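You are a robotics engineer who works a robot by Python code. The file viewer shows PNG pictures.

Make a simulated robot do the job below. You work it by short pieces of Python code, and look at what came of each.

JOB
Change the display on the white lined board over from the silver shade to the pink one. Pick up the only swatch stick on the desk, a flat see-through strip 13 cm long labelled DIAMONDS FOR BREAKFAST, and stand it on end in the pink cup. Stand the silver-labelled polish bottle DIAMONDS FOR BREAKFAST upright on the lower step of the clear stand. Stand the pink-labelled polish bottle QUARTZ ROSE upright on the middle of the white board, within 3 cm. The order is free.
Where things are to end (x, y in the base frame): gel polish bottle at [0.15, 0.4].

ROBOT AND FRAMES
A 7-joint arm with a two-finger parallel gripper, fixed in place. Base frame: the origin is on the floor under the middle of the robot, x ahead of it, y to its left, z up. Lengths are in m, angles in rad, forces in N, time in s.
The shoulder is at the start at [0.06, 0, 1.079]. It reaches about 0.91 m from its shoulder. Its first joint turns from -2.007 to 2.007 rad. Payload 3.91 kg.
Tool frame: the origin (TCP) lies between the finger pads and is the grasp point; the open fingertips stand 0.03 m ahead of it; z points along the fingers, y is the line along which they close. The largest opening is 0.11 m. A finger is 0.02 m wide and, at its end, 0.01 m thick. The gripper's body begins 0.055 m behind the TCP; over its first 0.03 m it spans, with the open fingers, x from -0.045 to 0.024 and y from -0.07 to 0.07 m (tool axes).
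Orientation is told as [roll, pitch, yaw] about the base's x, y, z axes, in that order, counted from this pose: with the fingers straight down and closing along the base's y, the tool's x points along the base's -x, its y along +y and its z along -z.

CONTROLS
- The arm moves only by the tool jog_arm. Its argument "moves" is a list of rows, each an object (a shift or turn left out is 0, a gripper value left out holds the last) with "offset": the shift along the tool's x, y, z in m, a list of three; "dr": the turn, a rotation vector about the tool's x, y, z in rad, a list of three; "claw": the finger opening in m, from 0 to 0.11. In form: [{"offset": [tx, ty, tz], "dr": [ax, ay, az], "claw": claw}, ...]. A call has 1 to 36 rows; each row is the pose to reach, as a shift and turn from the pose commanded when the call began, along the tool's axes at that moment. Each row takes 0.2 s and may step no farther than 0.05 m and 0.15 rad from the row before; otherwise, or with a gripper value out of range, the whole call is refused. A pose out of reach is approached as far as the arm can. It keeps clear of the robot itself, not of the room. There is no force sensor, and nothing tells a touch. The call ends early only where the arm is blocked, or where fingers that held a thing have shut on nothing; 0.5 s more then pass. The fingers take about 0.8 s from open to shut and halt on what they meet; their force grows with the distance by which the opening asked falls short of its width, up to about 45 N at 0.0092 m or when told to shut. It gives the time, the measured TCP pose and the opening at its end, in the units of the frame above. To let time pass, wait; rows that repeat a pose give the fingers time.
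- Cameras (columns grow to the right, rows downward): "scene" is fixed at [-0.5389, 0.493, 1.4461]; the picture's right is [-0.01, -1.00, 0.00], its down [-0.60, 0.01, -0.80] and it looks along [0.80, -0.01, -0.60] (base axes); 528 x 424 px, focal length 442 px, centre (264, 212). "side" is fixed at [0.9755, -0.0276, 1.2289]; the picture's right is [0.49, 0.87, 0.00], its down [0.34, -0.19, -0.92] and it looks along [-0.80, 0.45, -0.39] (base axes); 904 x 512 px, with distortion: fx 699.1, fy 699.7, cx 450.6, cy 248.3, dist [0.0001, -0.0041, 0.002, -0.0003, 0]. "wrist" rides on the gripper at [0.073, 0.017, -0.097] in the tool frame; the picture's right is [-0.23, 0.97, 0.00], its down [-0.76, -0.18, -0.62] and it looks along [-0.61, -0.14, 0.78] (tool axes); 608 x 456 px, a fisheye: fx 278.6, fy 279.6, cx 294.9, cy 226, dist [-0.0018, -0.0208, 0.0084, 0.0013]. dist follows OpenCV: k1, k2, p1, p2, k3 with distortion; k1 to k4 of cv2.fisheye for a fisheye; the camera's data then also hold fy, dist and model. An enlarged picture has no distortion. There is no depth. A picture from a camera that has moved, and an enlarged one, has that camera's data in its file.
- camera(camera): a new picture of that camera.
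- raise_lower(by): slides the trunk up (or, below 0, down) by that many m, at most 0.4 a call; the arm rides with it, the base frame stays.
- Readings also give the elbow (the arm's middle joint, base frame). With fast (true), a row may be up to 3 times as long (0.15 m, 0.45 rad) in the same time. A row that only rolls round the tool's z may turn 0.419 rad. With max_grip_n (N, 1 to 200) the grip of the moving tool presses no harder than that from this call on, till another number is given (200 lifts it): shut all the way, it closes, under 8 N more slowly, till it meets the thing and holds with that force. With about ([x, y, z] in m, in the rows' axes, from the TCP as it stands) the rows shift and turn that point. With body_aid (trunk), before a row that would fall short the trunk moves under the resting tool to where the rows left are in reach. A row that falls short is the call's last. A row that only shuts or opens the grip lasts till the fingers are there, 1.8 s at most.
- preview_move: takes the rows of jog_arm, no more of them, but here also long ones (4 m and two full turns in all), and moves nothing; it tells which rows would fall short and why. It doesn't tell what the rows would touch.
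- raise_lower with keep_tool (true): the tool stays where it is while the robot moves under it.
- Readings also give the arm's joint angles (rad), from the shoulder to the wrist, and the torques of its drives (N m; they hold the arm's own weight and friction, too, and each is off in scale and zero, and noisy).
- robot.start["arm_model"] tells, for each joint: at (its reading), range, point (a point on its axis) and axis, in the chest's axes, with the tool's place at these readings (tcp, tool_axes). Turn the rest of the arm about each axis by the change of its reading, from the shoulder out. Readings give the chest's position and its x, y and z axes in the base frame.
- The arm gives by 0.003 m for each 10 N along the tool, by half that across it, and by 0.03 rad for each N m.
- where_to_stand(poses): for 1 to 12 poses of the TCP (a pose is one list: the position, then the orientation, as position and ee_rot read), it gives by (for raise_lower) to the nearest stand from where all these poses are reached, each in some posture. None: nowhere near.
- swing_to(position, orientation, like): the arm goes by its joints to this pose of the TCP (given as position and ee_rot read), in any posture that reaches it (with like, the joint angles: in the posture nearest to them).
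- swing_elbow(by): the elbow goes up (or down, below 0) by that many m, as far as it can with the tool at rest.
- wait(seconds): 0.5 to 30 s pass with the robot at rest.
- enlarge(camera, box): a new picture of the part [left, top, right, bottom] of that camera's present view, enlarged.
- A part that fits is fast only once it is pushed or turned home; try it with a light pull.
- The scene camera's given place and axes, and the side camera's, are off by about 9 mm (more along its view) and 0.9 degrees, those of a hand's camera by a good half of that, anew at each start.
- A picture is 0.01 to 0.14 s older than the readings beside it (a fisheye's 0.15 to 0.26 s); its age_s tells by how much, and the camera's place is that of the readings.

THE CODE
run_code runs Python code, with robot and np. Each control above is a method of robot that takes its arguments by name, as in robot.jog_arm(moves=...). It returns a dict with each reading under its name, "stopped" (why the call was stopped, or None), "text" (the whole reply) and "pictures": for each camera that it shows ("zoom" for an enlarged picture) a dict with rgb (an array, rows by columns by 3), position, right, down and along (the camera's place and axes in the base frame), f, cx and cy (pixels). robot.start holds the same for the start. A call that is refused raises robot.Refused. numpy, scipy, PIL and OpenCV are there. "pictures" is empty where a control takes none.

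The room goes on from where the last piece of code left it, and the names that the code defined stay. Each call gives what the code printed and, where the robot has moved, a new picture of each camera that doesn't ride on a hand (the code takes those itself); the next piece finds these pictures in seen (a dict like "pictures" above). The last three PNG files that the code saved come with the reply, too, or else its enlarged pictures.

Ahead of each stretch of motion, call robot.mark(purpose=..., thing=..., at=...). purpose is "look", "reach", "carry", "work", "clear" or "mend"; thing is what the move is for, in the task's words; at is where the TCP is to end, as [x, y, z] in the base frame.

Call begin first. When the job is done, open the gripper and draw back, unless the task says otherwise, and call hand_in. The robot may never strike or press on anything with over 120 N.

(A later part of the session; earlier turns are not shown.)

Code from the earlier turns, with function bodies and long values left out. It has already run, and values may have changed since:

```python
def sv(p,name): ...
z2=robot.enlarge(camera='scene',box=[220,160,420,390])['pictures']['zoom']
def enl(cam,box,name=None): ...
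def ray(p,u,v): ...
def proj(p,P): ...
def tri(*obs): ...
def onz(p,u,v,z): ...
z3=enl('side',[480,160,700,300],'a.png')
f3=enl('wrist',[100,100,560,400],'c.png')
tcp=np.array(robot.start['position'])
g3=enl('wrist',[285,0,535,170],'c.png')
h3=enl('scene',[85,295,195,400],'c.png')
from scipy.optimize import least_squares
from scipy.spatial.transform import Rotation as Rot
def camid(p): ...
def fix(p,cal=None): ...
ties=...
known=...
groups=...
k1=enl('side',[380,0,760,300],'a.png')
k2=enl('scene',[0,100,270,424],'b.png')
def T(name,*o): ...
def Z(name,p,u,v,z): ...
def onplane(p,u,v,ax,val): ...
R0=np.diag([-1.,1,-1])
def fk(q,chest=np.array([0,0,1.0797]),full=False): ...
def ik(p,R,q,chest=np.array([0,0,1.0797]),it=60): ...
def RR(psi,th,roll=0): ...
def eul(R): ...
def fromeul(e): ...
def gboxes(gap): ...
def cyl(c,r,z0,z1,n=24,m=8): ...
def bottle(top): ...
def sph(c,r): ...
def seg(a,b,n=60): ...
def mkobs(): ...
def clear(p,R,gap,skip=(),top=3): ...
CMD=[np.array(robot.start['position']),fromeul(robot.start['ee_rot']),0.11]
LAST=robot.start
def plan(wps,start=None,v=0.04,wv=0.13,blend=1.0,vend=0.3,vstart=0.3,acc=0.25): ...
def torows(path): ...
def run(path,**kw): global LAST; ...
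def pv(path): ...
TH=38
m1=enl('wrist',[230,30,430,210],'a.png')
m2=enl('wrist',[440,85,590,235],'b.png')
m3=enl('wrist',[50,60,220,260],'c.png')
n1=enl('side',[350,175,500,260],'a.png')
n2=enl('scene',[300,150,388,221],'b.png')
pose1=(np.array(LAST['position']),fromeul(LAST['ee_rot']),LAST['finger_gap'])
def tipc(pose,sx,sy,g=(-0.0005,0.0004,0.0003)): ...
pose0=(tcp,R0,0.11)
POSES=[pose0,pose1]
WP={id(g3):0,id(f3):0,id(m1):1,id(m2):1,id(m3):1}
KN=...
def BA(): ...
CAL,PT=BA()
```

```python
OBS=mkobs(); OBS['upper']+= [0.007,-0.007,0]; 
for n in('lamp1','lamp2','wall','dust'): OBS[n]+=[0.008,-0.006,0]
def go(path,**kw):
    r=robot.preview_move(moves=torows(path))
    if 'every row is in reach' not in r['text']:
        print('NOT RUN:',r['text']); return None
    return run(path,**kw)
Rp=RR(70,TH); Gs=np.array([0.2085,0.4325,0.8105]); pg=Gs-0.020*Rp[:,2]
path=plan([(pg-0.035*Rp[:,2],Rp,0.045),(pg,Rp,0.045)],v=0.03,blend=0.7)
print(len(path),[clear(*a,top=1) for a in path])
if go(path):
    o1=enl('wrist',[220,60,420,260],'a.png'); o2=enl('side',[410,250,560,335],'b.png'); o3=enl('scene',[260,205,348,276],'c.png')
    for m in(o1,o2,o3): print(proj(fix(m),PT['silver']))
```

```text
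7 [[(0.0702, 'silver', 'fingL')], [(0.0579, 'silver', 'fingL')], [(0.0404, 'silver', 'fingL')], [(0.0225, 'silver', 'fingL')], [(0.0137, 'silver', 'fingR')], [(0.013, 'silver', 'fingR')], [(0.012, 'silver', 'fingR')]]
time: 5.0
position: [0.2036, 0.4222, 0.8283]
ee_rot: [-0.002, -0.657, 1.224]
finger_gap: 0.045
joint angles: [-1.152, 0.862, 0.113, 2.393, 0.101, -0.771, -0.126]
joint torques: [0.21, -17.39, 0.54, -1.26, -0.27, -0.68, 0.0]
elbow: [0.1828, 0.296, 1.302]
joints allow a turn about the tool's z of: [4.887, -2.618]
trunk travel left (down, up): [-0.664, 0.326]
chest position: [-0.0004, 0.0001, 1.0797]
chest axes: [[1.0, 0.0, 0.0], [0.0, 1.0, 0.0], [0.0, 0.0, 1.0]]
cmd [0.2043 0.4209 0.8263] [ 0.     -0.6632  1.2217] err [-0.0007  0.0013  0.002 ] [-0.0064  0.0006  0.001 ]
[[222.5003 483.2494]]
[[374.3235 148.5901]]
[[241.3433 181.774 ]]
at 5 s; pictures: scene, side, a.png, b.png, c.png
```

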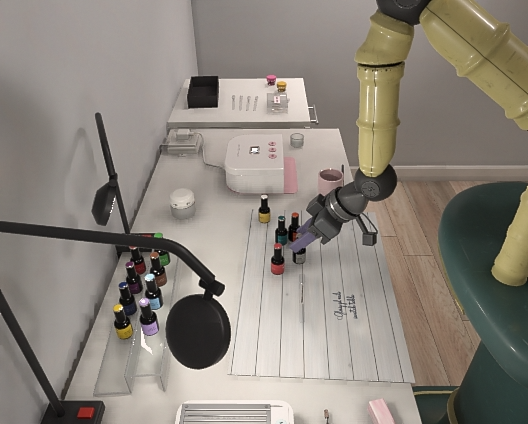

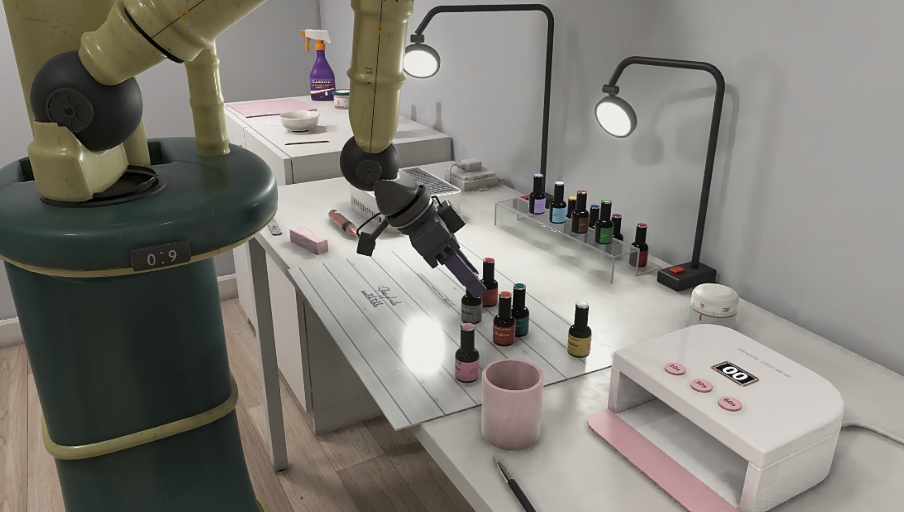

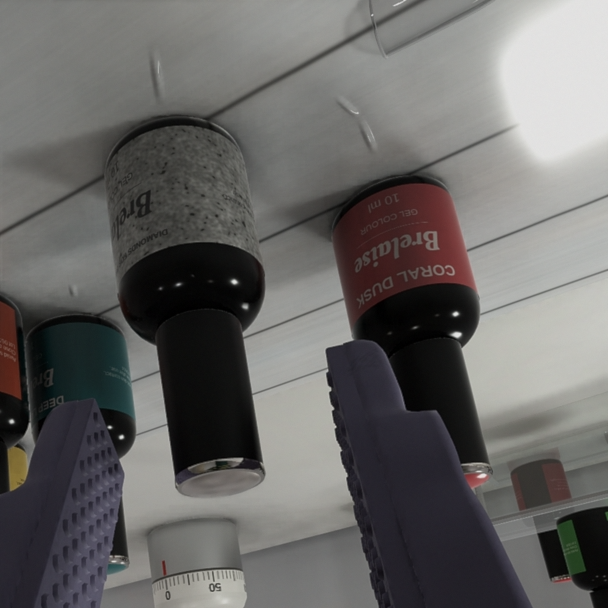

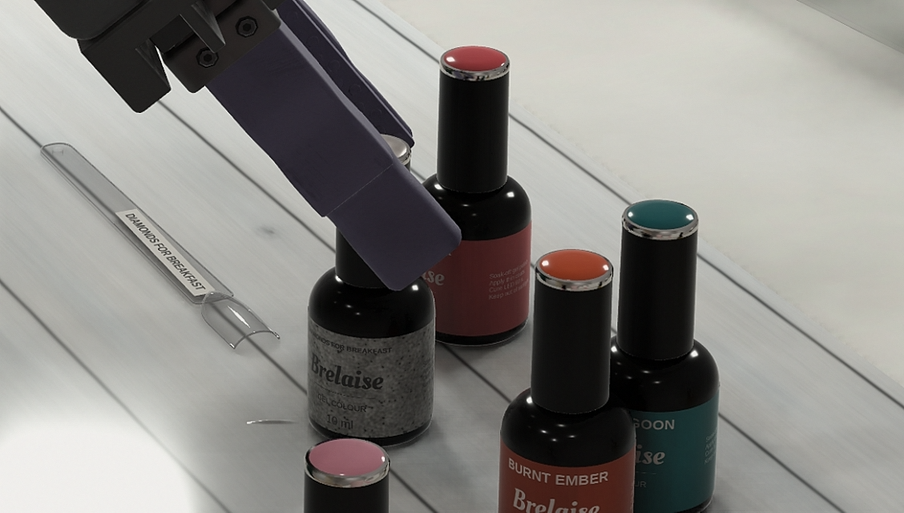

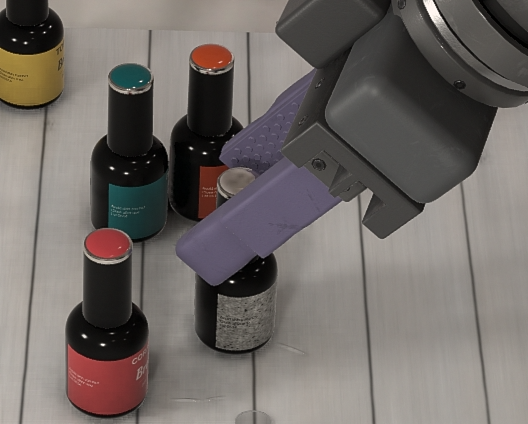

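```python
def now(): return (np.array(LAST['position']),fromeul(LAST['ee_rot']),LAST['finger_gap'])
pose2=now(); print((PT['silver']-pose2[0])@pose2[1])
print({(sx,sy):proj(fix(o1),tipc(pose2,sx,sy))[0].round(1).tolist() for sx in(-1,1) for sy in(-1,1)})
a=Z('low outer',h3,76,403,0.7515);b=Z('low inner',h3,226,393,0.7515);c=Z('far outer',z3,714,392,0.7515);d=Z('far inner',z3,624,420,0.7515)
L1=T('lamp1 head',(k1,195,104),(k2,259,303)); T('lamp1 hinge',(k1,191,67),(k2,278,243)); T('dust top',(k1,262,322),(k2,236,396))
def gboxes(gap):
    g=gap/2
    return {'fingL':([-.01,g,-.003],[.01,g+.013,.03]),'fingR':([-.01,-g-.013,-.003],[.01,-g,.03]),
     'fingL2':([-.012,g,-.055],[.012,g+.019,.002]),'fingR2':([-.012,-g-.019,-.055],[.012,-g,.002]),
     'rail':([-.021,-.061,-.075],[.021,.061,-.055]),'body':([-.026,-.062,-.115],[.026,.062,-.075]),
     'box':([-.046,-.02,-.11],[-.02,.02,-.058]),'cam':([.055,-.005,-.128],[.098,.04,-.085]),'wrist':([-.042,-.042,-.25],[.042,.042,-.115])}
def simq(path,q=None):
    q=np.array(LAST['joint angles']) if q is None else q; out=[]
    for p,R,g in path:
        q,e=ik(p,R,q,np.array(LAST['chest position'])); out.append(np.r_[q,e])
    return np.array(out)
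def mkcarry(psi,xg,yg):
    Rq=RR(psi,TH); Gq=np.array([xg,yg,0.812]); 
    tc=lambda G,R:(np.array(G)-0.02*R[:,2],R,CMD[2])
    return plan([tc(Gs+[0,0,0.045],Rp),tc(Gs+[-0.02,-0.005,0.092],Rp),tc([0.0,0.56,0.905],RR(74,TH)),tc([xg+0.005,0.67,0.895],RR(70,TH)),tc(Gq+[0,0,0.075],RR(psi+2,TH)),tc(Gq,Rq)],v=0.035,blend=0.7)
for psi in (60,63,66):
    pth=mkcarry(psi,-0.081,0.763); print(psi,len(pth)); pv(pth); print(min(clear(p,R,0.017,skip=['silver'],top=1) for p,R,g in pth),clear(*pth[-1][:2],0.03,top=5))
print(simq(mkcarry(63,-0.081,0.763)).round(2))
```

```text
[-0.0053 -0.0016  0.0115]
{(-1, -1): [125.1, 468.1], (-1, 1): [348.6, 425.1], (1, -1): [95.7, 390.6], (1, 1): [337.4, 339.9]}
low outer [-0.1168  0.7892  0.7515]
low inner [-0.1121  0.7286  0.7515]
far outer [0.2024 0.81   0.7515]
far inner [0.2061 0.7515 0.7515]
lamp1 head [-0.2278  0.5711  1.0575] [0.0005 0.0005]
lamp1 hinge [-0.2036  0.5551  1.0996] [0.0003 0.0003]
dust top [-0.1684  0.6268  0.8167] [0.0021 0.0021]
60 21
every row is in reach
[(0.0, 'lamp1', 'wrist')] [(0.0132, 'upper', 'fingR'), (0.0196, 'lilac', 'rail'), (0.021, 'dust', 'cam'), (0.0279, 'lamp1', 'wrist'), (0.0463, 'yellow', 'fingR')]
63 21
every row is in reach
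[(0.0, 'lamp1', 'wrist')] [(0.0141, 'upper', 'fingR'), (0.0169, 'lilac', 'rail'), (0.0204, 'dust', 'cam'), (0.0272, 'lamp1', 'wrist'), (0.046, 'yellow', 'fingR')]
66 21
every row is in reach
[(0.0, 'lamp1', 'wrist')] [(0.0142, 'lilac', 'rail'), (0.015, 'upper', 'fingR'), (0.0194, 'dust', 'cam'), (0.028, 'lamp1', 'wrist'), (0.0459, 'yellow', 'fingR')]
[[-1.15  0.84  0.12  2.41  0.1  -0.77 -0.12  0.  ]
 [-1.15  0.79  0.12  2.42  0.11 -0.73 -0.12  0.  ]
 [-1.16  0.7   0.12  2.44  0.13 -0.67 -0.13  0.  ]
 [-1.2   0.6   0.12  2.47  0.18 -0.59 -0.13  0.  ]
 [-1.3   0.58  0.11  2.44  0.28 -0.55 -0.15  0.  ]
 [-1.4   0.59  0.1   2.39  0.38 -0.52 -0.18  0.  ]
 [-1.5   0.61  0.07  2.33  0.49 -0.48 -0.22  0.  ]
 [-1.6   0.63  0.03  2.26  0.59 -0.44 -0.26  0.  ]
 [-1.71  0.65 -0.01  2.19  0.69 -0.39 -0.31  0.  ]
 [-1.81  0.68 -0.08  2.11  0.8  -0.34 -0.37  0.  ]
 [-1.93  0.72 -0.17  2.01  0.94 -0.27 -0.44  0.  ]
 [-1.95  0.77 -0.17  1.89  1.27 -0.24 -0.74  0.  ]
 [-1.95  0.82 -0.14  1.76  1.63 -0.27 -1.07  0.  ]
 [-1.92  0.88 -0.06  1.61  1.84 -0.36 -1.3   0.  ]
 [-1.87  0.95  0.04  1.45  1.97 -0.46 -1.46  0.  ]
 [-1.83  1.03  0.11  1.26  2.05 -0.56 -1.59  0.  ]
 [-1.8   1.14  0.18  1.04  2.12 -0.67 -1.73  0.  ]
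 [-1.8   1.25  0.21  0.85  2.16 -0.73 -1.79  0.  ]
 [-1.81  1.31  0.19  0.82  2.15 -0.72 -1.76  0.  ]
 [-1.82  1.34  0.18  0.79  2.14 -0.72 -1.75  0.  ]
 [-1.82  1.37  0.18  0.77  2.14 -0.71 -1.74  0.  ]]
at 5 s; pictures: scene, side
```

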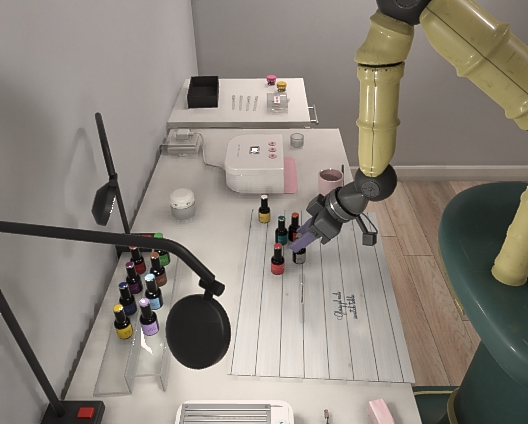

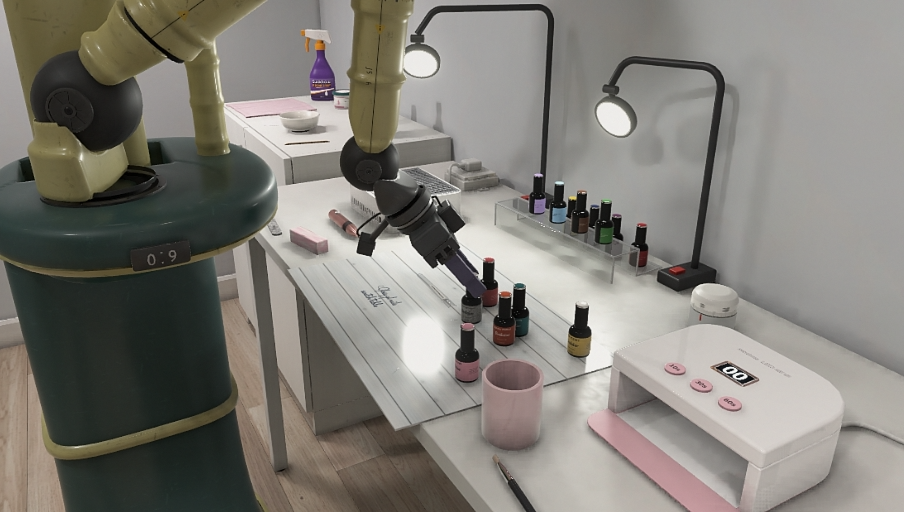

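```python
def dseg(P,a,b):
    t=np.clip((P-a)@(b-a)/((b-a)@(b-a)),0,1); return np.linalg.norm(P-a-t[:,None]*(b-a),axis=1).min()
def armclear(q,names=('lamp1','lamp2')):
    p,R,ax,pts=fk(q[:7],np.array(LAST['chest position']),True); P=np.concatenate([OBS[n] for n in names])
    return round(min(dseg(P,pts[4],pts[5])-0.043,dseg(P,pts[5],p-0.12*R[:,2])-0.042,dseg(P,pts[3],pts[4])-0.06),4)
_gb=gboxes
def gboxes(gap):
    B=_gb(gap); B['wrist']=([-.04,-.04,-.16],[.04,.04,-.115]); return B
def botclear(G,skip):
    out=[]
    for n,P in OBS.items():
        if n in skip: continue
        dr=np.maximum(0,np.linalg.norm(P[:,:2]-G[:2],axis=1)-0.0158); dz=np.maximum(0,np.maximum(G[2]-0.061-P[:,2],P[:,2]-G[2]-0.012))
        out.append((round(float(np.hypot(dr,dz).min()),4),n))
    return min(out)
tc=lambda G,R,g=None:(np.array(G)-0.02*R[:,2],R,CMD[2] if g is None else g)
Gq=np.array([-0.080,0.763,0.812]); Rq=RR(63,TH)
def wp1(): return [tc(Gs+[0,0,0.045],Rp),tc(Gs+[-0.025,0.0,0.095],RR(73,TH)),tc([0.01,0.57,0.90],RR(90,TH)),tc([-0.076,0.67,0.892],RR(88,TH)),tc(Gq+[0,0,0.074],RR(76,TH))]
pth=plan(wp1(),v=0.038,blend=0.7)
pth2=plan([tc(Gq+[0,0,0.03],Rq),tc(Gq,Rq)],start=pth[-1],v=0.02)
pv(pth+pth2)
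for (p,R,g),q in zip(pth+pth2,simq(pth+pth2)): print(q.round(2),armclear(q),clear(p,R,0.017,skip=['silver'],top=1),botclear(p+0.02*R[:,2],['silver']))
```

```text
every row is in reach
[-1.15  0.84  0.12  2.41  0.1  -0.77 -0.12  0.  ] 0.3562 [(0.0236, 'coral', 'fingL')] (0.0266, 'coral')
[-1.15  0.77  0.12  2.42  0.11 -0.72 -0.12  0.  ] 0.3538 [(0.0294, 'coral', 'fingL')] (0.0263, 'coral')
[-1.16  0.68  0.12  2.44  0.12 -0.65 -0.13  0.  ] 0.3514 [(0.0483, 'coral', 'fingL')] (0.0291, 'coral')
[-1.2   0.58  0.14  2.46  0.15 -0.56 -0.14  0.  ] 0.345 [(0.0731, 'coral', 'fingL')] (0.0263, 'coral')
[-1.28  0.59  0.14  2.4   0.2  -0.52 -0.17  0.  ] 0.3205 [(0.0704, 'coral', 'fingR')] (0.0225, 'coral')
[-1.36  0.61  0.13  2.34  0.25 -0.48 -0.2   0.  ] 0.2907 [(0.0718, 'coral', 'fingR')] (0.037, 'coral')
[-1.44  0.63  0.13  2.27  0.29 -0.44 -0.23  0.  ] 0.2581 [(0.0886, 'coral', 'fingR')] (0.0677, 'coral')
[-1.51  0.66  0.11  2.19  0.33 -0.39 -0.26  0.  ] 0.2257 [(0.1161, 'coral', 'fingR')] (0.1029, 'coral')
[-1.58  0.69  0.09  2.11  0.37 -0.33 -0.29  0.  ] 0.1939 [(0.1345, 'lilac', 'fingL')] (0.1175, 'upper')
[-1.67  0.72  0.05  2.    0.42 -0.27 -0.32  0.  ] 0.1625 [(0.1071, 'lilac', 'fingL')] (0.0922, 'upper')
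[-1.78  0.77 -0.04  1.88  0.51 -0.19 -0.33  0.  ] 0.1307 [(0.0799, 'lilac', 'fingR')] (0.0656, 'upper')
[-1.9   0.83 -0.16  1.75  0.6  -0.09 -0.33  0.  ] 0.0999 [(0.0531, 'lilac', 'fingR')] (0.0433, 'upper')
[-1.95  0.91 -0.3   1.61  0.64  0.02 -0.27  0.04] 0.1011 [(0.0367, 'lilac', 'fingR')] (0.0328, 'lilac')
[-1.95  1.   -0.38  1.43  0.22  0.14  0.27  0.07] 0.1019 [(0.0285, 'lilac', 'fingR')] (0.0258, 'lilac')
[-1.95  1.07 -0.31  1.23 -0.18  0.27  0.68  0.03] 0.0635 [(0.0337, 'lilac', 'fingR')] (0.03, 'upper')
[-1.95  1.13 -0.27  1.08 -0.26  0.38  0.78  0.  ] 0.041 [(0.0407, 'lilac', 'fingR2')] (0.0292, 'upper')
[-1.95  1.17 -0.27  0.99 -0.25  0.44  0.79  0.  ] 0.0367 [(0.046, 'lilac', 'fingR2')] (0.0323, 'upper')
[-1.95  1.18 -0.27  0.98 -0.28  0.45  0.84  0.  ] 0.0335 [(0.0439, 'lilac', 'fingR2')] (0.028, 'upper')
[-1.95  1.21 -0.26  0.95 -0.34  0.48  0.94  0.  ] 0.0278 [(0.0414, 'lilac', 'fingR2')] (0.0211, 'upper')
[-1.95  1.25 -0.24  0.89 -0.41  0.54  1.06  0.  ] 0.0198 [(0.0407, 'lilac', 'fingR2')] (0.0162, 'upper')
[-1.95  1.31 -0.23  0.82 -0.46  0.6   1.16  0.  ] 0.0135 [(0.0345, 'lilac', 'rail')] (0.0162, 'upper')
[-1.95  1.34 -0.23  0.8  -0.47  0.61  1.19  0.  ] 0.013 [(0.0251, 'upper', 'fingR')] (0.0162, 'upper')
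[-1.95  1.36 -0.23  0.78 -0.48  0.6   1.2   0.  ] 0.0142 [(0.0192, 'lilac', 'rail')] (0.0162, 'upper')
[-1.95  1.37 -0.23  0.78 -0.48  0.6   1.2   0.  ] 0.0152 [(0.0161, 'lilac', 'rail')] (0.0162, 'upper')
at 5 s; pictures: scene, side
```

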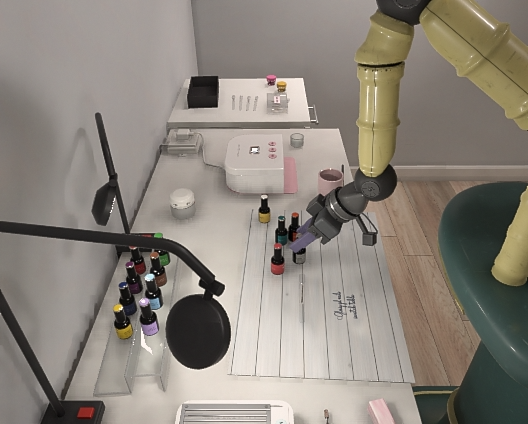

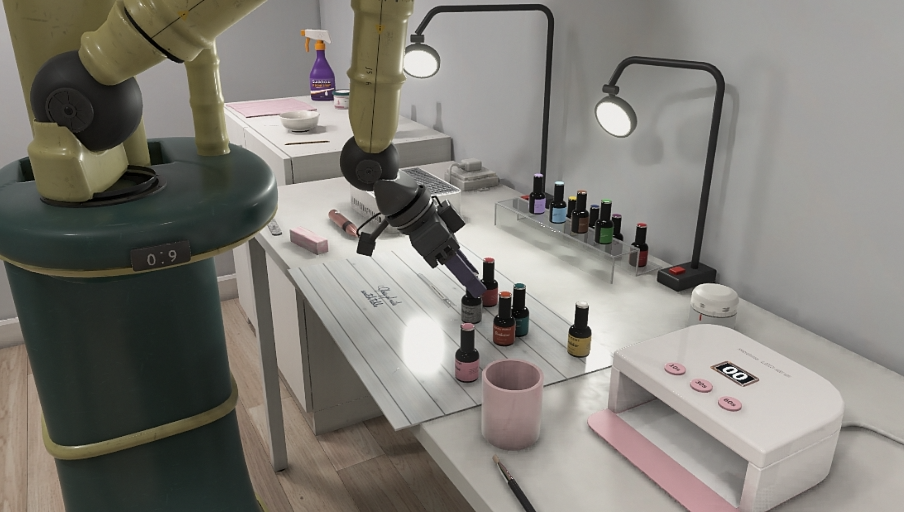

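```python
OBS['lamp1']=np.r_[sph(L1,.042),sph([-0.2036,0.5551,1.0996],.016),seg([-0.2036,0.5551,1.1],[-.197,.589,1.15]),seg([-.197,.589,1.15],[-.157,.823,1.16]),cyl([-.157,.823],.008,.77,1.16,8,40)]
Gq=np.array([-0.079,0.763,0.812]); Rq=RR(63,TH)
def wp1(): return [tc(Gs+[0,0,0.045],Rp),tc(Gs+[-0.025,0.0,0.095],RR(70,TH)),tc([0.01,0.58,0.90],RR(72,TH)),tc([-0.074,0.68,0.894],RR(74,TH)),tc(Gq+[0,0,0.074],RR(73,TH))]
pth=plan(wp1(),v=0.036,blend=0.7)
pth2=plan([tc(Gq+[0,0,0.012],Rq),tc(Gq,Rq)],start=pth[-1],v=0.02)
pv(pth+pth2)
for (p,R,g),q in zip(pth+pth2,simq(pth+pth2)): print(q.round(2),armclear(q),clear(p,R,0.017,skip=['silver'],top=1),botclear(p+0.02*R[:,2],['silver']))
```

```text
every row is in reach
[-1.15  0.84  0.12  2.41  0.1  -0.77 -0.12  0.  ] 0.3563 [(0.0235, 'coral', 'fingL')] (0.0266, 'coral')
[-1.15  0.78  0.12  2.42  0.11 -0.73 -0.12  0.  ] 0.354 [(0.0282, 'coral', 'fingL')] (0.0264, 'coral')
[-1.16  0.69  0.12  2.44  0.13 -0.66 -0.13  0.  ] 0.3512 [(0.0453, 'coral', 'fingL')] (0.03, 'coral')
[-1.22  0.59  0.12  2.46  0.2  -0.58 -0.14  0.  ] 0.3464 [(0.0694, 'coral', 'fingL')] (0.0265, 'coral')
[-1.32  0.58  0.1   2.41  0.31 -0.53 -0.16  0.  ] 0.3238 [(0.072, 'coral', 'fingR')] (0.0222, 'coral')
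[-1.43  0.6   0.08  2.35  0.42 -0.49 -0.19  0.  ] 0.2938 [(0.0696, 'coral', 'fingR')] (0.0278, 'coral')
[-1.53  0.62  0.04  2.28  0.53 -0.45 -0.23  0.  ] 0.2605 [(0.0788, 'coral', 'fingR')] (0.0517, 'coral')
[-1.64  0.65 -0.01  2.2   0.64 -0.4  -0.28  0.  ] 0.2273 [(0.0995, 'coral', 'fingR')] (0.0828, 'coral')
[-1.75  0.68 -0.07  2.11  0.75 -0.34 -0.33  0.  ] 0.1942 [(0.1265, 'coral', 'fingR')] (0.1158, 'coral')
[-1.87  0.72 -0.16  2.01  0.88 -0.27 -0.4   0.  ] 0.1611 [(0.1172, 'lilac', 'fingL')] (0.1053, 'upper')
[-1.95  0.77 -0.23  1.91  1.09 -0.2  -0.56  0.  ] 0.1292 [(0.0901, 'lilac', 'fingL')] (0.0815, 'upper')
[-1.95  0.82 -0.2   1.78  1.49 -0.21 -0.95  0.  ] 0.0993 [(0.0668, 'lilac', 'fingL')] (0.0562, 'lilac')
[-1.93  0.87 -0.13  1.65  1.79 -0.26 -1.28  0.  ] 0.0704 [(0.0491, 'lilac', 'fingR')] (0.0343, 'lilac')
[-1.87  0.93 -0.    1.51  1.92 -0.36 -1.47  0.  ] 0.0434 [(0.034, 'lilac', 'fingR')] (0.0258, 'lilac')
[-1.81  1.01  0.1   1.33  2.01 -0.46 -1.63  0.  ] 0.0301 [(0.0276, 'lilac', 'fingR')] (0.0238, 'lilac')
[-1.77  1.08  0.17  1.17  2.07 -0.54 -1.76  0.  ] 0.0301 [(0.0333, 'lilac', 'fingR')] (0.0308, 'upper')
[-1.75  1.14  0.22  1.04  2.11 -0.59 -1.85  0.  ] 0.0355 [(0.0411, 'lilac', 'fingR2')] (0.0296, 'upper')
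[-1.75  1.18  0.24  0.97  2.13 -0.63 -1.9   0.  ] 0.0388 [(0.0457, 'lilac', 'fingR2')] (0.0323, 'upper')
[-1.75  1.19  0.23  0.96  2.13 -0.63 -1.88  0.  ] 0.0373 [(0.0435, 'lilac', 'fingR2')] (0.028, 'upper')
[-1.77  1.21  0.22  0.94  2.13 -0.64 -1.86  0.  ] 0.0343 [(0.0408, 'lilac', 'fingR2')] (0.021, 'upper')
[-1.78  1.25  0.2   0.9   2.13 -0.66 -1.82  0.  ] 0.0303 [(0.0395, 'lilac', 'fingR2')] (0.0162, 'upper')
[-1.8   1.29  0.19  0.85  2.14 -0.69 -1.78  0.  ] 0.027 [(0.0323, 'lilac', 'rail')] (0.0162, 'upper')
[-1.81  1.33  0.18  0.81  2.14 -0.7  -1.75  0.  ] 0.0262 [(0.0241, 'lilac', 'rail')] (0.0161, 'upper')
[-1.81  1.35  0.18  0.79  2.14 -0.71 -1.74  0.  ] 0.0275 [(0.0183, 'lilac', 'rail')] (0.0161, 'upper')
[-1.82  1.36  0.17  0.78  2.14 -0.71 -1.74  0.  ] 0.0288 [(0.0153, 'lilac', 'rail')] (0.0161, 'upper')
at 5 s; pictures: scene, side
```

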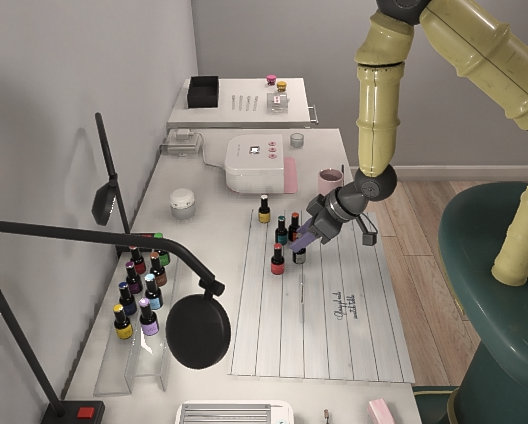

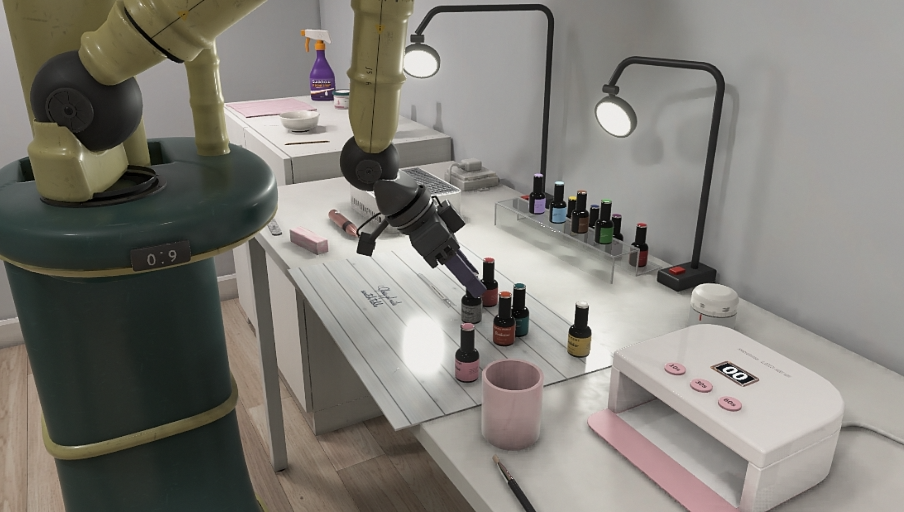

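```python
pc=CMD[0]-0.0015*Rp[:,1]+0.001*Rp[:,0]
run([(pc,Rp,0.032),(pc,Rp,0.0)],max_grip_n=20)
o4=enl('wrist',[220,60,420,260],'a.png'); o5=enl('side',[410,250,560,335],'b.png')
poseS=now(); print((PT['silver']-poseS[0])@poseS[1])
```

```text
time: 7.0
position: [0.204, 0.4206, 0.828]
ee_rot: [0.001, -0.654, 1.224]
finger_gap: 0.0164
joint angles: [-1.148, 0.866, 0.115, 2.396, 0.096, -0.775, -0.126]
joint torques: [0.12, -18.29, 0.17, -0.83, -0.36, -0.77, -0.04]
elbow: [0.1869, 0.2917, 1.3017]
joints allow a turn about the tool's z of: [4.887, -2.618]
trunk travel left (down, up): [-0.664, 0.326]
chest position: [-0.0003, 0.0003, 1.0797]
chest axes: [[1.0, 0.0, -0.0001], [0.0, 1.0, -0.0002], [0.0001, 0.0002, 1.0]]
cmd [0.2054 0.4197 0.8256] [ 0.     -0.6632  1.2217] err [-0.0014  0.0009  0.0024] [-0.0084  0.0039  0.0029]
[-0.0066 -0.0007  0.0121]
at 7 s; pictures: scene, side, a.png, b.png
```

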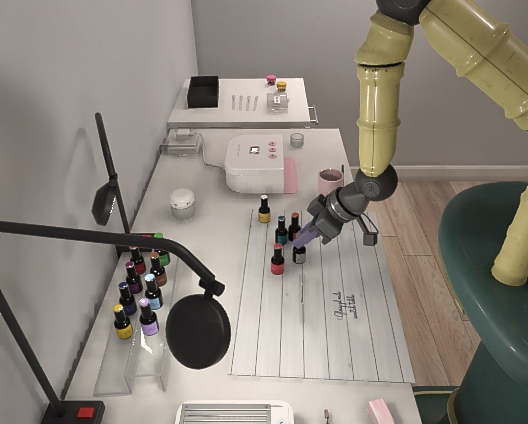

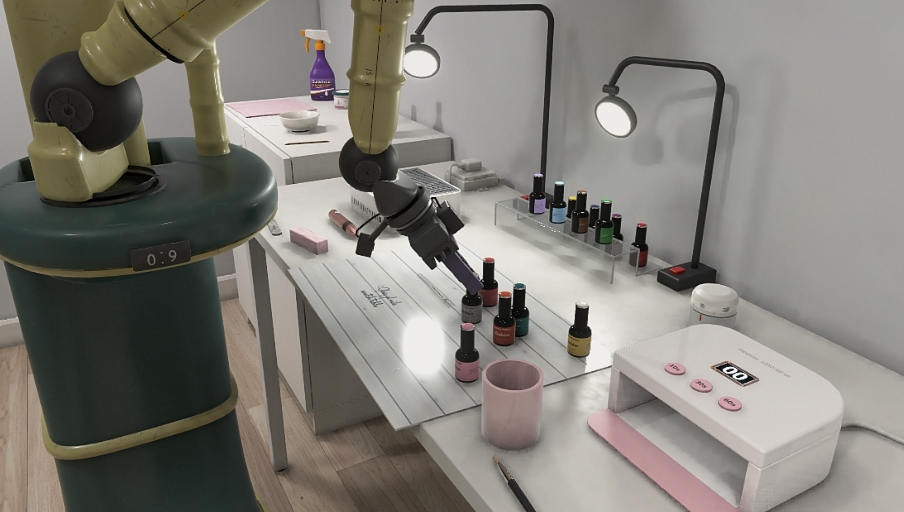

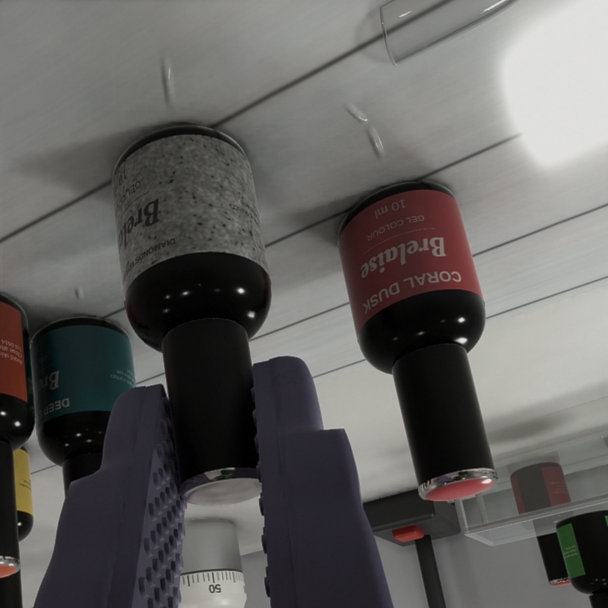

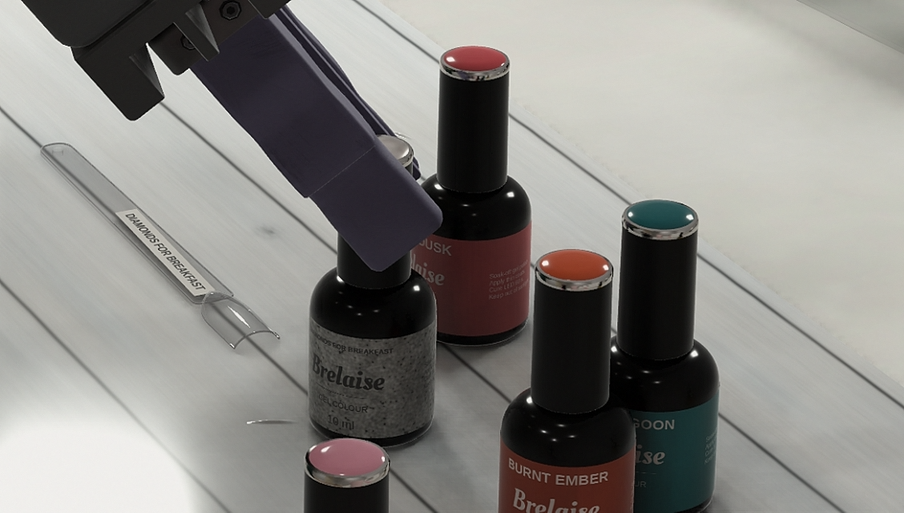

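```python
robot.mark(purpose='carry',thing='silver-labelled polish bottle DIAMONDS FOR BREAKFAST',at=tc(Gq,Rq)[0].tolist())
pth=plan([tc(Gs+[0,0,0.045],Rp),tc(Gs+[-0.025,0.0,0.095],RR(70,TH)),tc([0.01,0.58,0.90],RR(72,TH)),tc([-0.074,0.675,0.895],RR(74,TH)),tc(Gq+[0,0,0.074],RR(73,TH))],v=0.034,blend=0.7)
if go(pth):
    pose3=now()
    p1=enl('wrist',[140,0,440,260],'a.png'); p2=enl('side',[440,130,620,240],'b.png'); p3=enl('scene',[70,280,220,410],'c.png')
    print(dict(zip(['lilac','ltblue','yellow','st_top1','st_foot1','st_top2'],proj(fix(p1),[PT[n] for n in ['lilac','ltblue','yellow','st_top1','st_foot1','st_top2']]).round(1).tolist())))
```

```text
time: 9.6
position: [0.142, 0.4526, 0.9233]
ee_rot: [-0.001, -0.655, 1.23]
finger_gap: 0.0
joint angles: [-1.021, 0.646, 0.531, 2.381, 0.695, -0.628, -0.607]
joint torques: [0.77, -15.39, 1.87, -2.23, -0.55, -0.72, 0.0]
elbow: [0.1779, 0.2306, 1.3702]
joints allow a turn about the tool's z of: [4.712, -3.491]
trunk travel left (down, up): [-0.665, 0.325]
chest position: [-0.0007, -0.0003, 1.08]
chest axes: [[1.0, 0.0, 0.0002], [0.0, 1.0, -0.0003], [-0.0002, 0.0003, 1.0]]
stopped in row 6: the held thing left the tool; the commanded pose is now the measured one
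cmd [-0.0826  0.7512  0.9018] [ 0.     -0.6632  1.2741] err [ 0.2246 -0.2986  0.0215] [-0.0081  0.0018 -0.0447]
{'lilac': [664.6, 435.7], 'ltblue': [572.7, 460.6], 'yellow': [591.1, 422.7], 'st_top1': [824.7, 259.6], 'st_foot1': [789.1, 202.9], 'st_top2': [779.1, 315.2]}
at 10 s; pictures: scene, side, a.png, b.png, c.png
```

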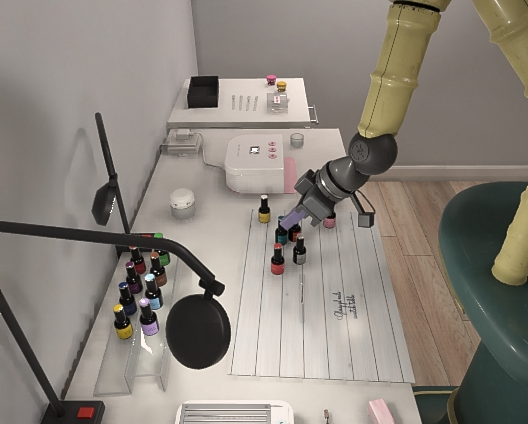

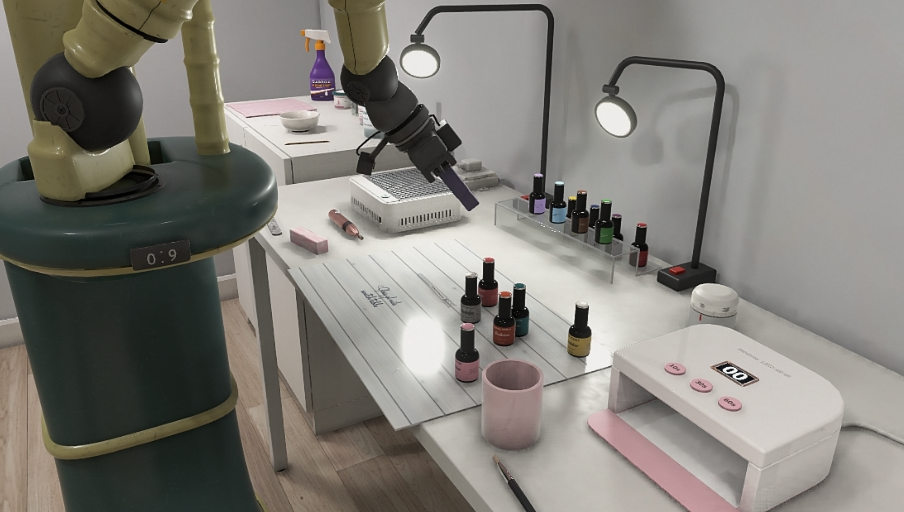

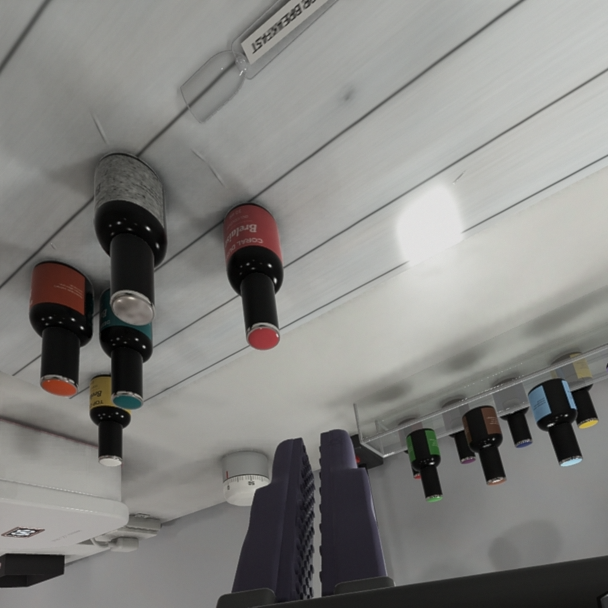

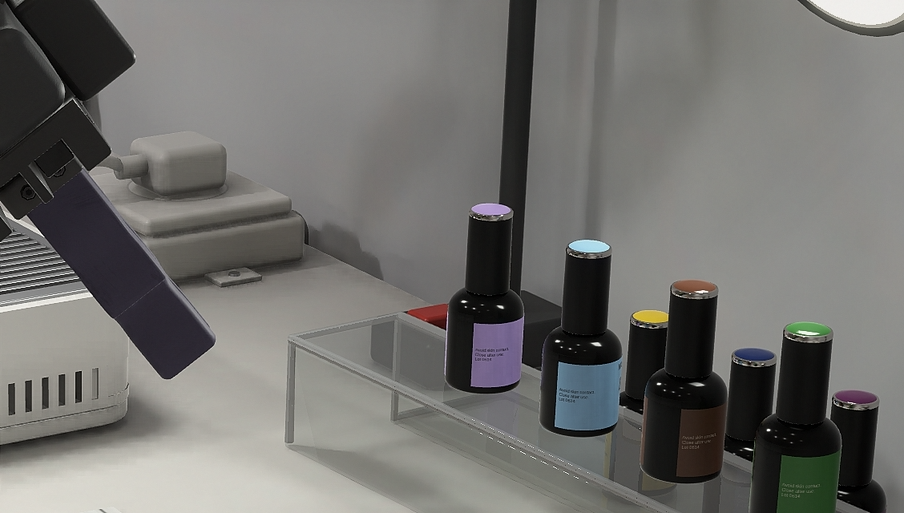

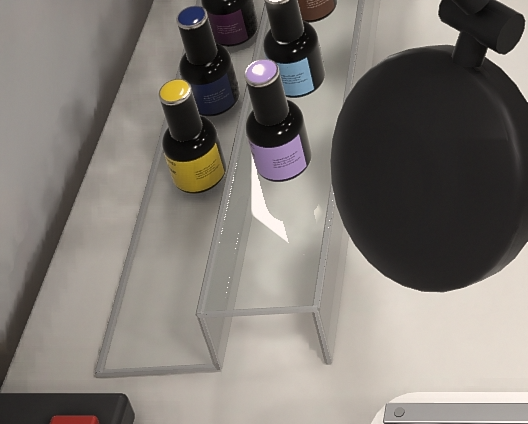

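```python
print(torows(pth)[:2],[a[2] for a in pth])
CMD[:]=[np.array(LAST['position']),fromeul(LAST['ee_rot']),0.0]
o6=enl('side',[410,250,560,335],'a.png'); o7=enl('scene',[250,188,350,280],'b.png'); o8=enl('wrist',[170,30,310,150],'c.png')
print(proj(fix(o6),PT['silver']),proj(fix(o7),PT['silver']),proj(fix(o8),[PT[n] for n in('silver','coral','ember','teal')]))
```

```text
[{'offset': [0.22412118398713785, -0.3720616787744107, -0.09104629069661514], 'dr': [0.03223595946635595, -1.2707233922024002e-16, 0.0412601465746771]}, {'offset': [0.21274556821782992, -0.37133963665481223, -0.10513495542902034], 'dr': [0.03223595946635595, -1.2707233922024002e-16, 0.0412601465746771]}] [0.0, 0.0, 0.0, 0.0, 0.0, 0.0, 0.0, 0.0, 0.0, 0.0, 0.0, 0.0, 0.0, 0.0, 0.0, 0.0, 0.0, 0.0, 0.0]
[[374.3235 148.5901]] [[264.989  218.6271]] [[ 84.6681 346.247 ]
 [414.8743 417.056 ]
 [-99.8436 539.8224]
 [ 71.2726 578.3075]]
at 10 s; pictures: a.png, b.png, c.png
```

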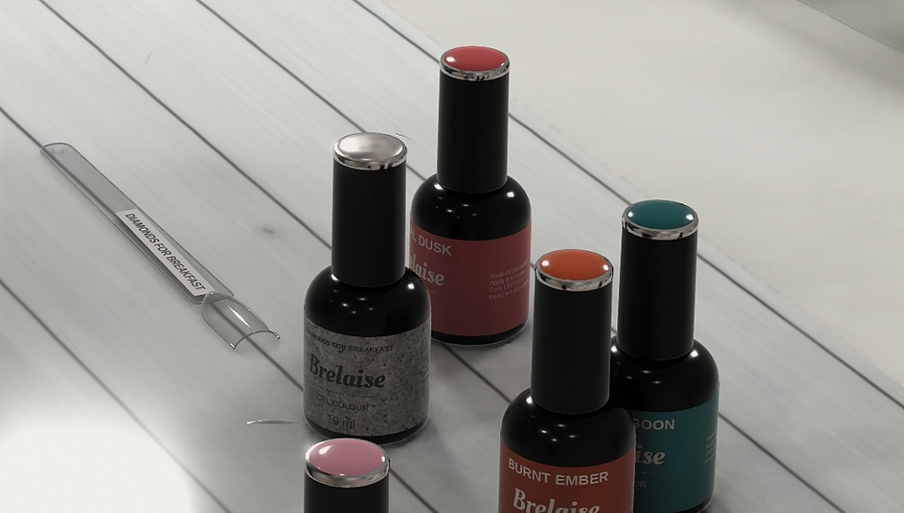

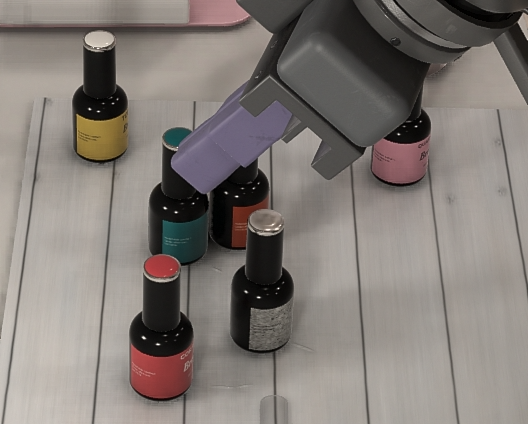

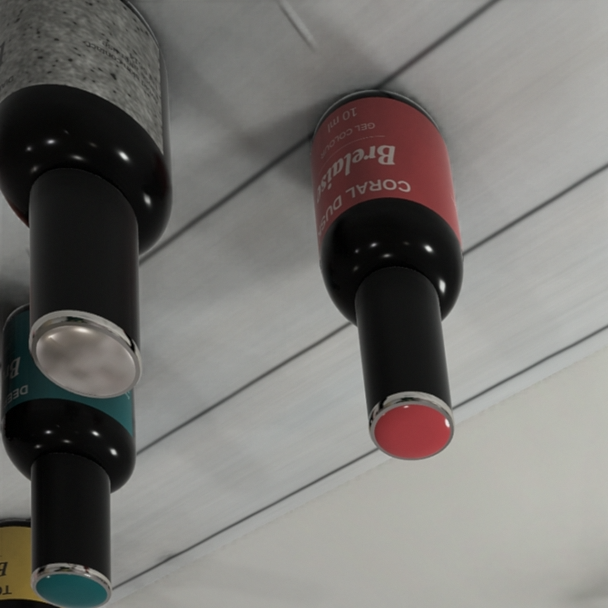

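```python
o9=enl('wrist',[230,140,370,300],'a.png'); o10=enl('side',[410,140,510,220],'b.png')
print({(sx,sy):proj(fix(o9),tipc(pose3,sx,sy))[0].round(1).tolist() for sx in(-1,1) for sy in(-1,1)},o9['f'],p1['f'])
print((fix(o9)['position']-pose3[0])@pose3[1])
print(LAST['time'], LAST['stopped'])
```

```text
{(-1, -1): [303.6, 226.4], (-1, 1): [322.4, 222.8], (1, -1): [273.2, 110.1], (1, 1): [293.5, 105.8]} 1005.9 364.8
[ 0.069   0.0143 -0.0942]
9.6 stopped in row 6: the held thing left the tool; the commanded pose is now the measured one
at 10 s; pictures: a.png, b.png
```

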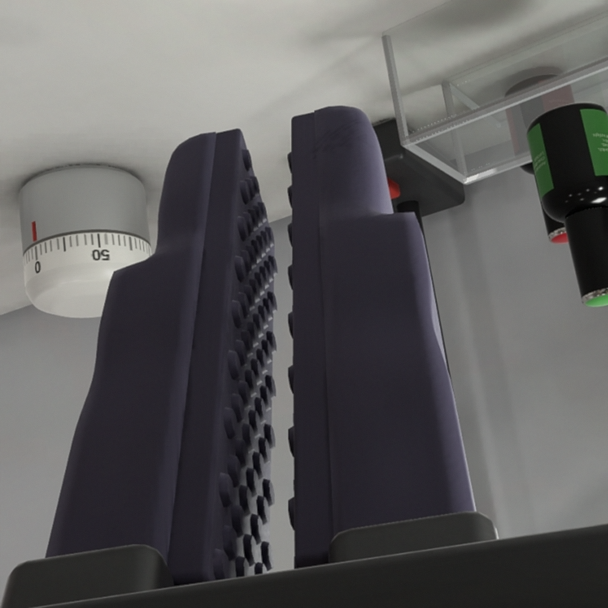

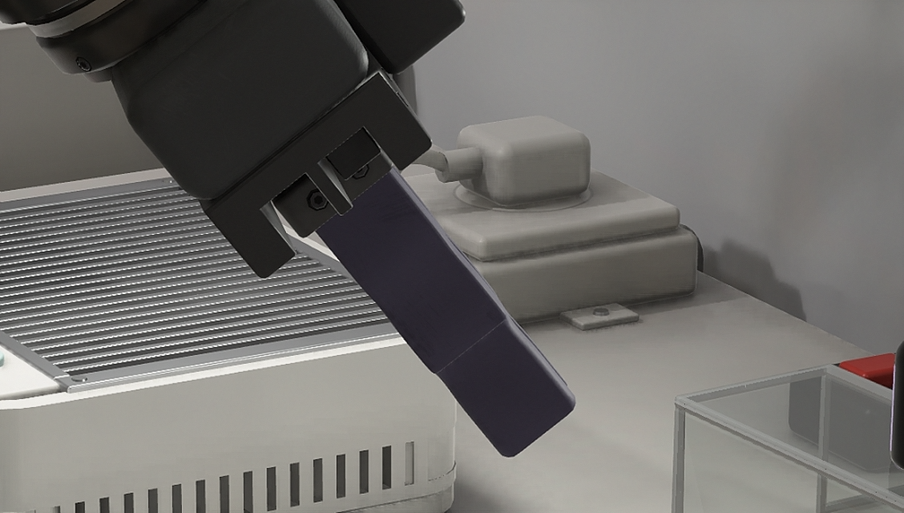

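```python
print(o9['age_s'])
LAST=robot.wait(seconds=0.5); print(LAST['text'])
o9=enl('wrist',[230,140,370,300],'a.png'); print(o9['age_s']); o6=enl('side',[410,250,560,335],'b.png')
```

```text
0.253
time: 10.1
position: [0.1423, 0.4525, 0.9238]
ee_rot: [-0.002, -0.656, 1.227]
finger_gap: 0.0
joint angles: [-1.021, 0.644, 0.531, 2.379, 0.696, -0.627, -0.607]
joint torques: [-0.62, -15.3, 1.74, -2.7, -0.58, -0.7, 0.0]
elbow: [0.1796, 0.2323, 1.3728]
trunk travel left (down, up): [-0.665, 0.325]
chest position: [-0.0003, -0.0005, 1.08]
chest axes: [[1.0, 0.0, -0.0002], [0.0, 1.0, -0.0001], [0.0002, 0.0001, 1.0]]
0.227
at 10 s; pictures: scene, side, a.png, b.png
```

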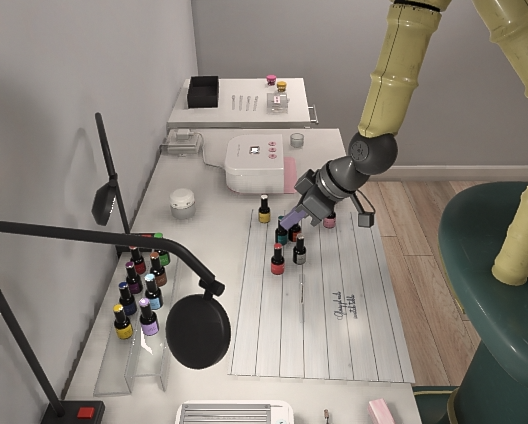

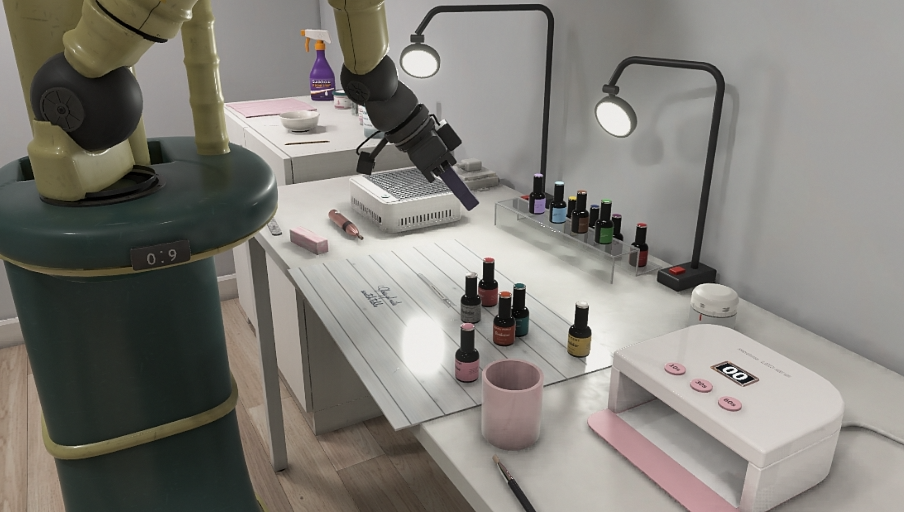

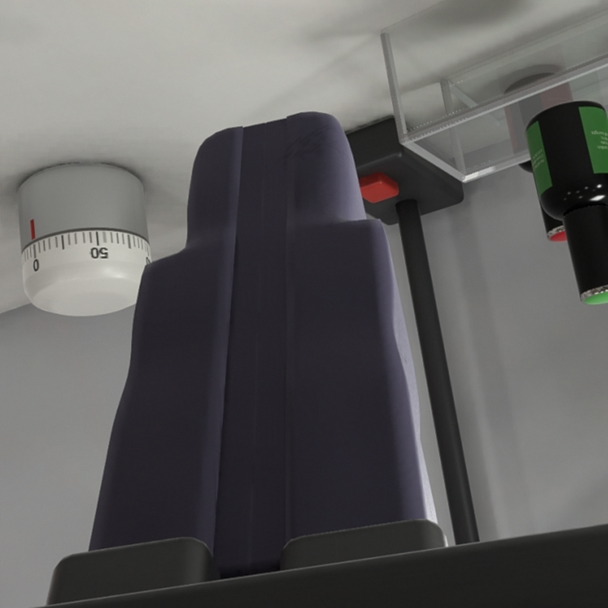

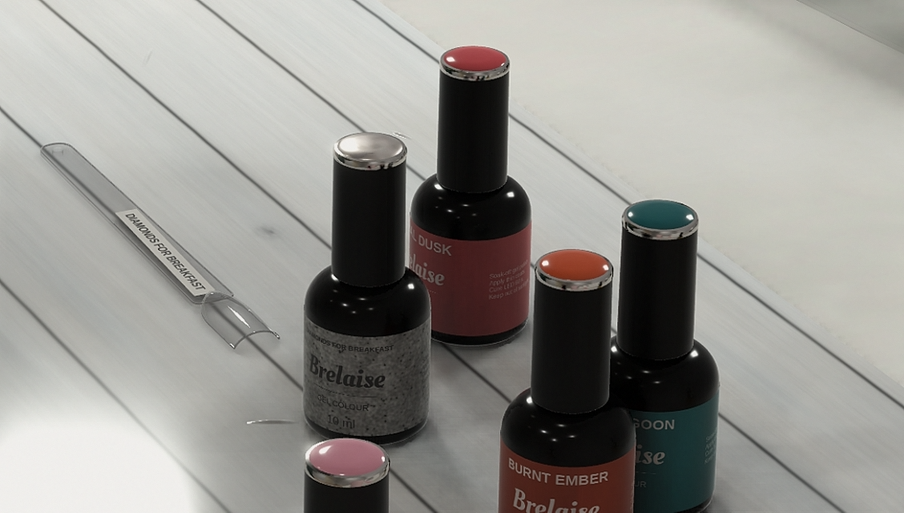

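```python
def run(path,**kw):
    global LAST
    assert len(path)<=36,len(path)
    r=robot.jog_arm(moves=torows(path),**kw); LAST=r
    print(r['text'])
    if r['stopped'] or 'out of reach' in r['text']:
        CMD[:]=[np.array(r['position']),fromeul(r['ee_rot']),path[-1][2]]; print('ENDED EARLY')
    else:
        CMD[:]=[np.array(path[-1][0]),np.array(path[-1][1]),path[-1][2]]
        print('cmd',CMD[0],eul(CMD[1]),'err',np.array(r['position'])-CMD[0],Rot.from_matrix(fromeul(r['ee_rot'])@CMD[1].T).as_rotvec())
    return r
CMD[:]=[np.array([0.1422,0.4525,0.9235]),fromeul([-0.0015,-0.6555,1.2285]),0.0]
DEP=0.018
tc=lambda G,R,g=None:(np.array(G)-DEP*R[:,2],R,CMD[2] if g is None else g)
print(clear(*tc([-0.080,0.764,0.8085],Rq,0.03),top=4))
Gs=np.array([0.2078,0.4318,0.8065])
pg=tc(Gs,Rp)[0]
robot.mark(purpose='mend',thing='silver-labelled polish bottle DIAMONDS FOR BREAKFAST',at=pg.tolist())
path=plan([(pg+[-0.008,-0.015,0.055],Rp,0.04),(pg,Rp,0.04)],v=0.025,blend=0.8,vend=0.2)
print(len(path),[clear(*a,top=1) for a in path])
if go(path,max_grip_n=200):
    o1=enl('wrist',[220,60,420,260],'a.png'); o2=enl('side',[410,250,560,335],'b.png')
    ps=now(); print((np.array([0.2078,0.4318,0.8224])-ps[0])@ps[1],proj(fix(o1),[0.2078,0.4318,0.8224]))
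```

```text
[(0.0128, 'lilac', 'rail'), (0.0129, 'upper', 'fingR'), (0.0191, 'dust', 'cam'), (0.0422, 'yellow', 'fingR')]
9 [[(0.0701, 'coral', 'fingR')], [(0.0645, 'coral', 'fingR')], [(0.0504, 'silver', 'fingR')], [(0.0365, 'silver', 'fingR')], [(0.0235, 'silver', 'fingR')], [(0.01, 'silver', 'fingR')], [(0.0094, 'silver', 'fingR')], [(0.0096, 'silver', 'fingR')], [(0.0059, 'silver', 'fingR')]]
time: 12.4
position: [0.2038, 0.4206, 0.8204]
ee_rot: [0.003, -0.662, 1.223]
finger_gap: 0.039
joint angles: [-0.838, 0.969, 0.476, 2.395, 0.316, -0.871, -0.527]
joint torques: [0.04, -18.4, 2.53, -0.26, -0.45, -0.61, -0.03]
elbow: [0.2742, 0.2647, 1.2735]
joints allow a turn about the tool's z of: [3.84, -3.665]
trunk travel left (down, up): [-0.665, 0.325]
chest position: [-0.0004, -0.0005, 1.08]
chest axes: [[1.0, 0.0, -0.0001], [0.0, 1.0, -0.0001], [0.0001, 0.0001, 1.0]]
cmd [0.204  0.4214 0.8207] [-0.     -0.6632  1.2217] err [-0.0002 -0.0008 -0.0003] [-0.0003  0.0026  0.0031]
[-0.0106  0.      0.0057] [[240.2662 515.5625]]
at 12 s; pictures: scene, side, a.png, b.png
```

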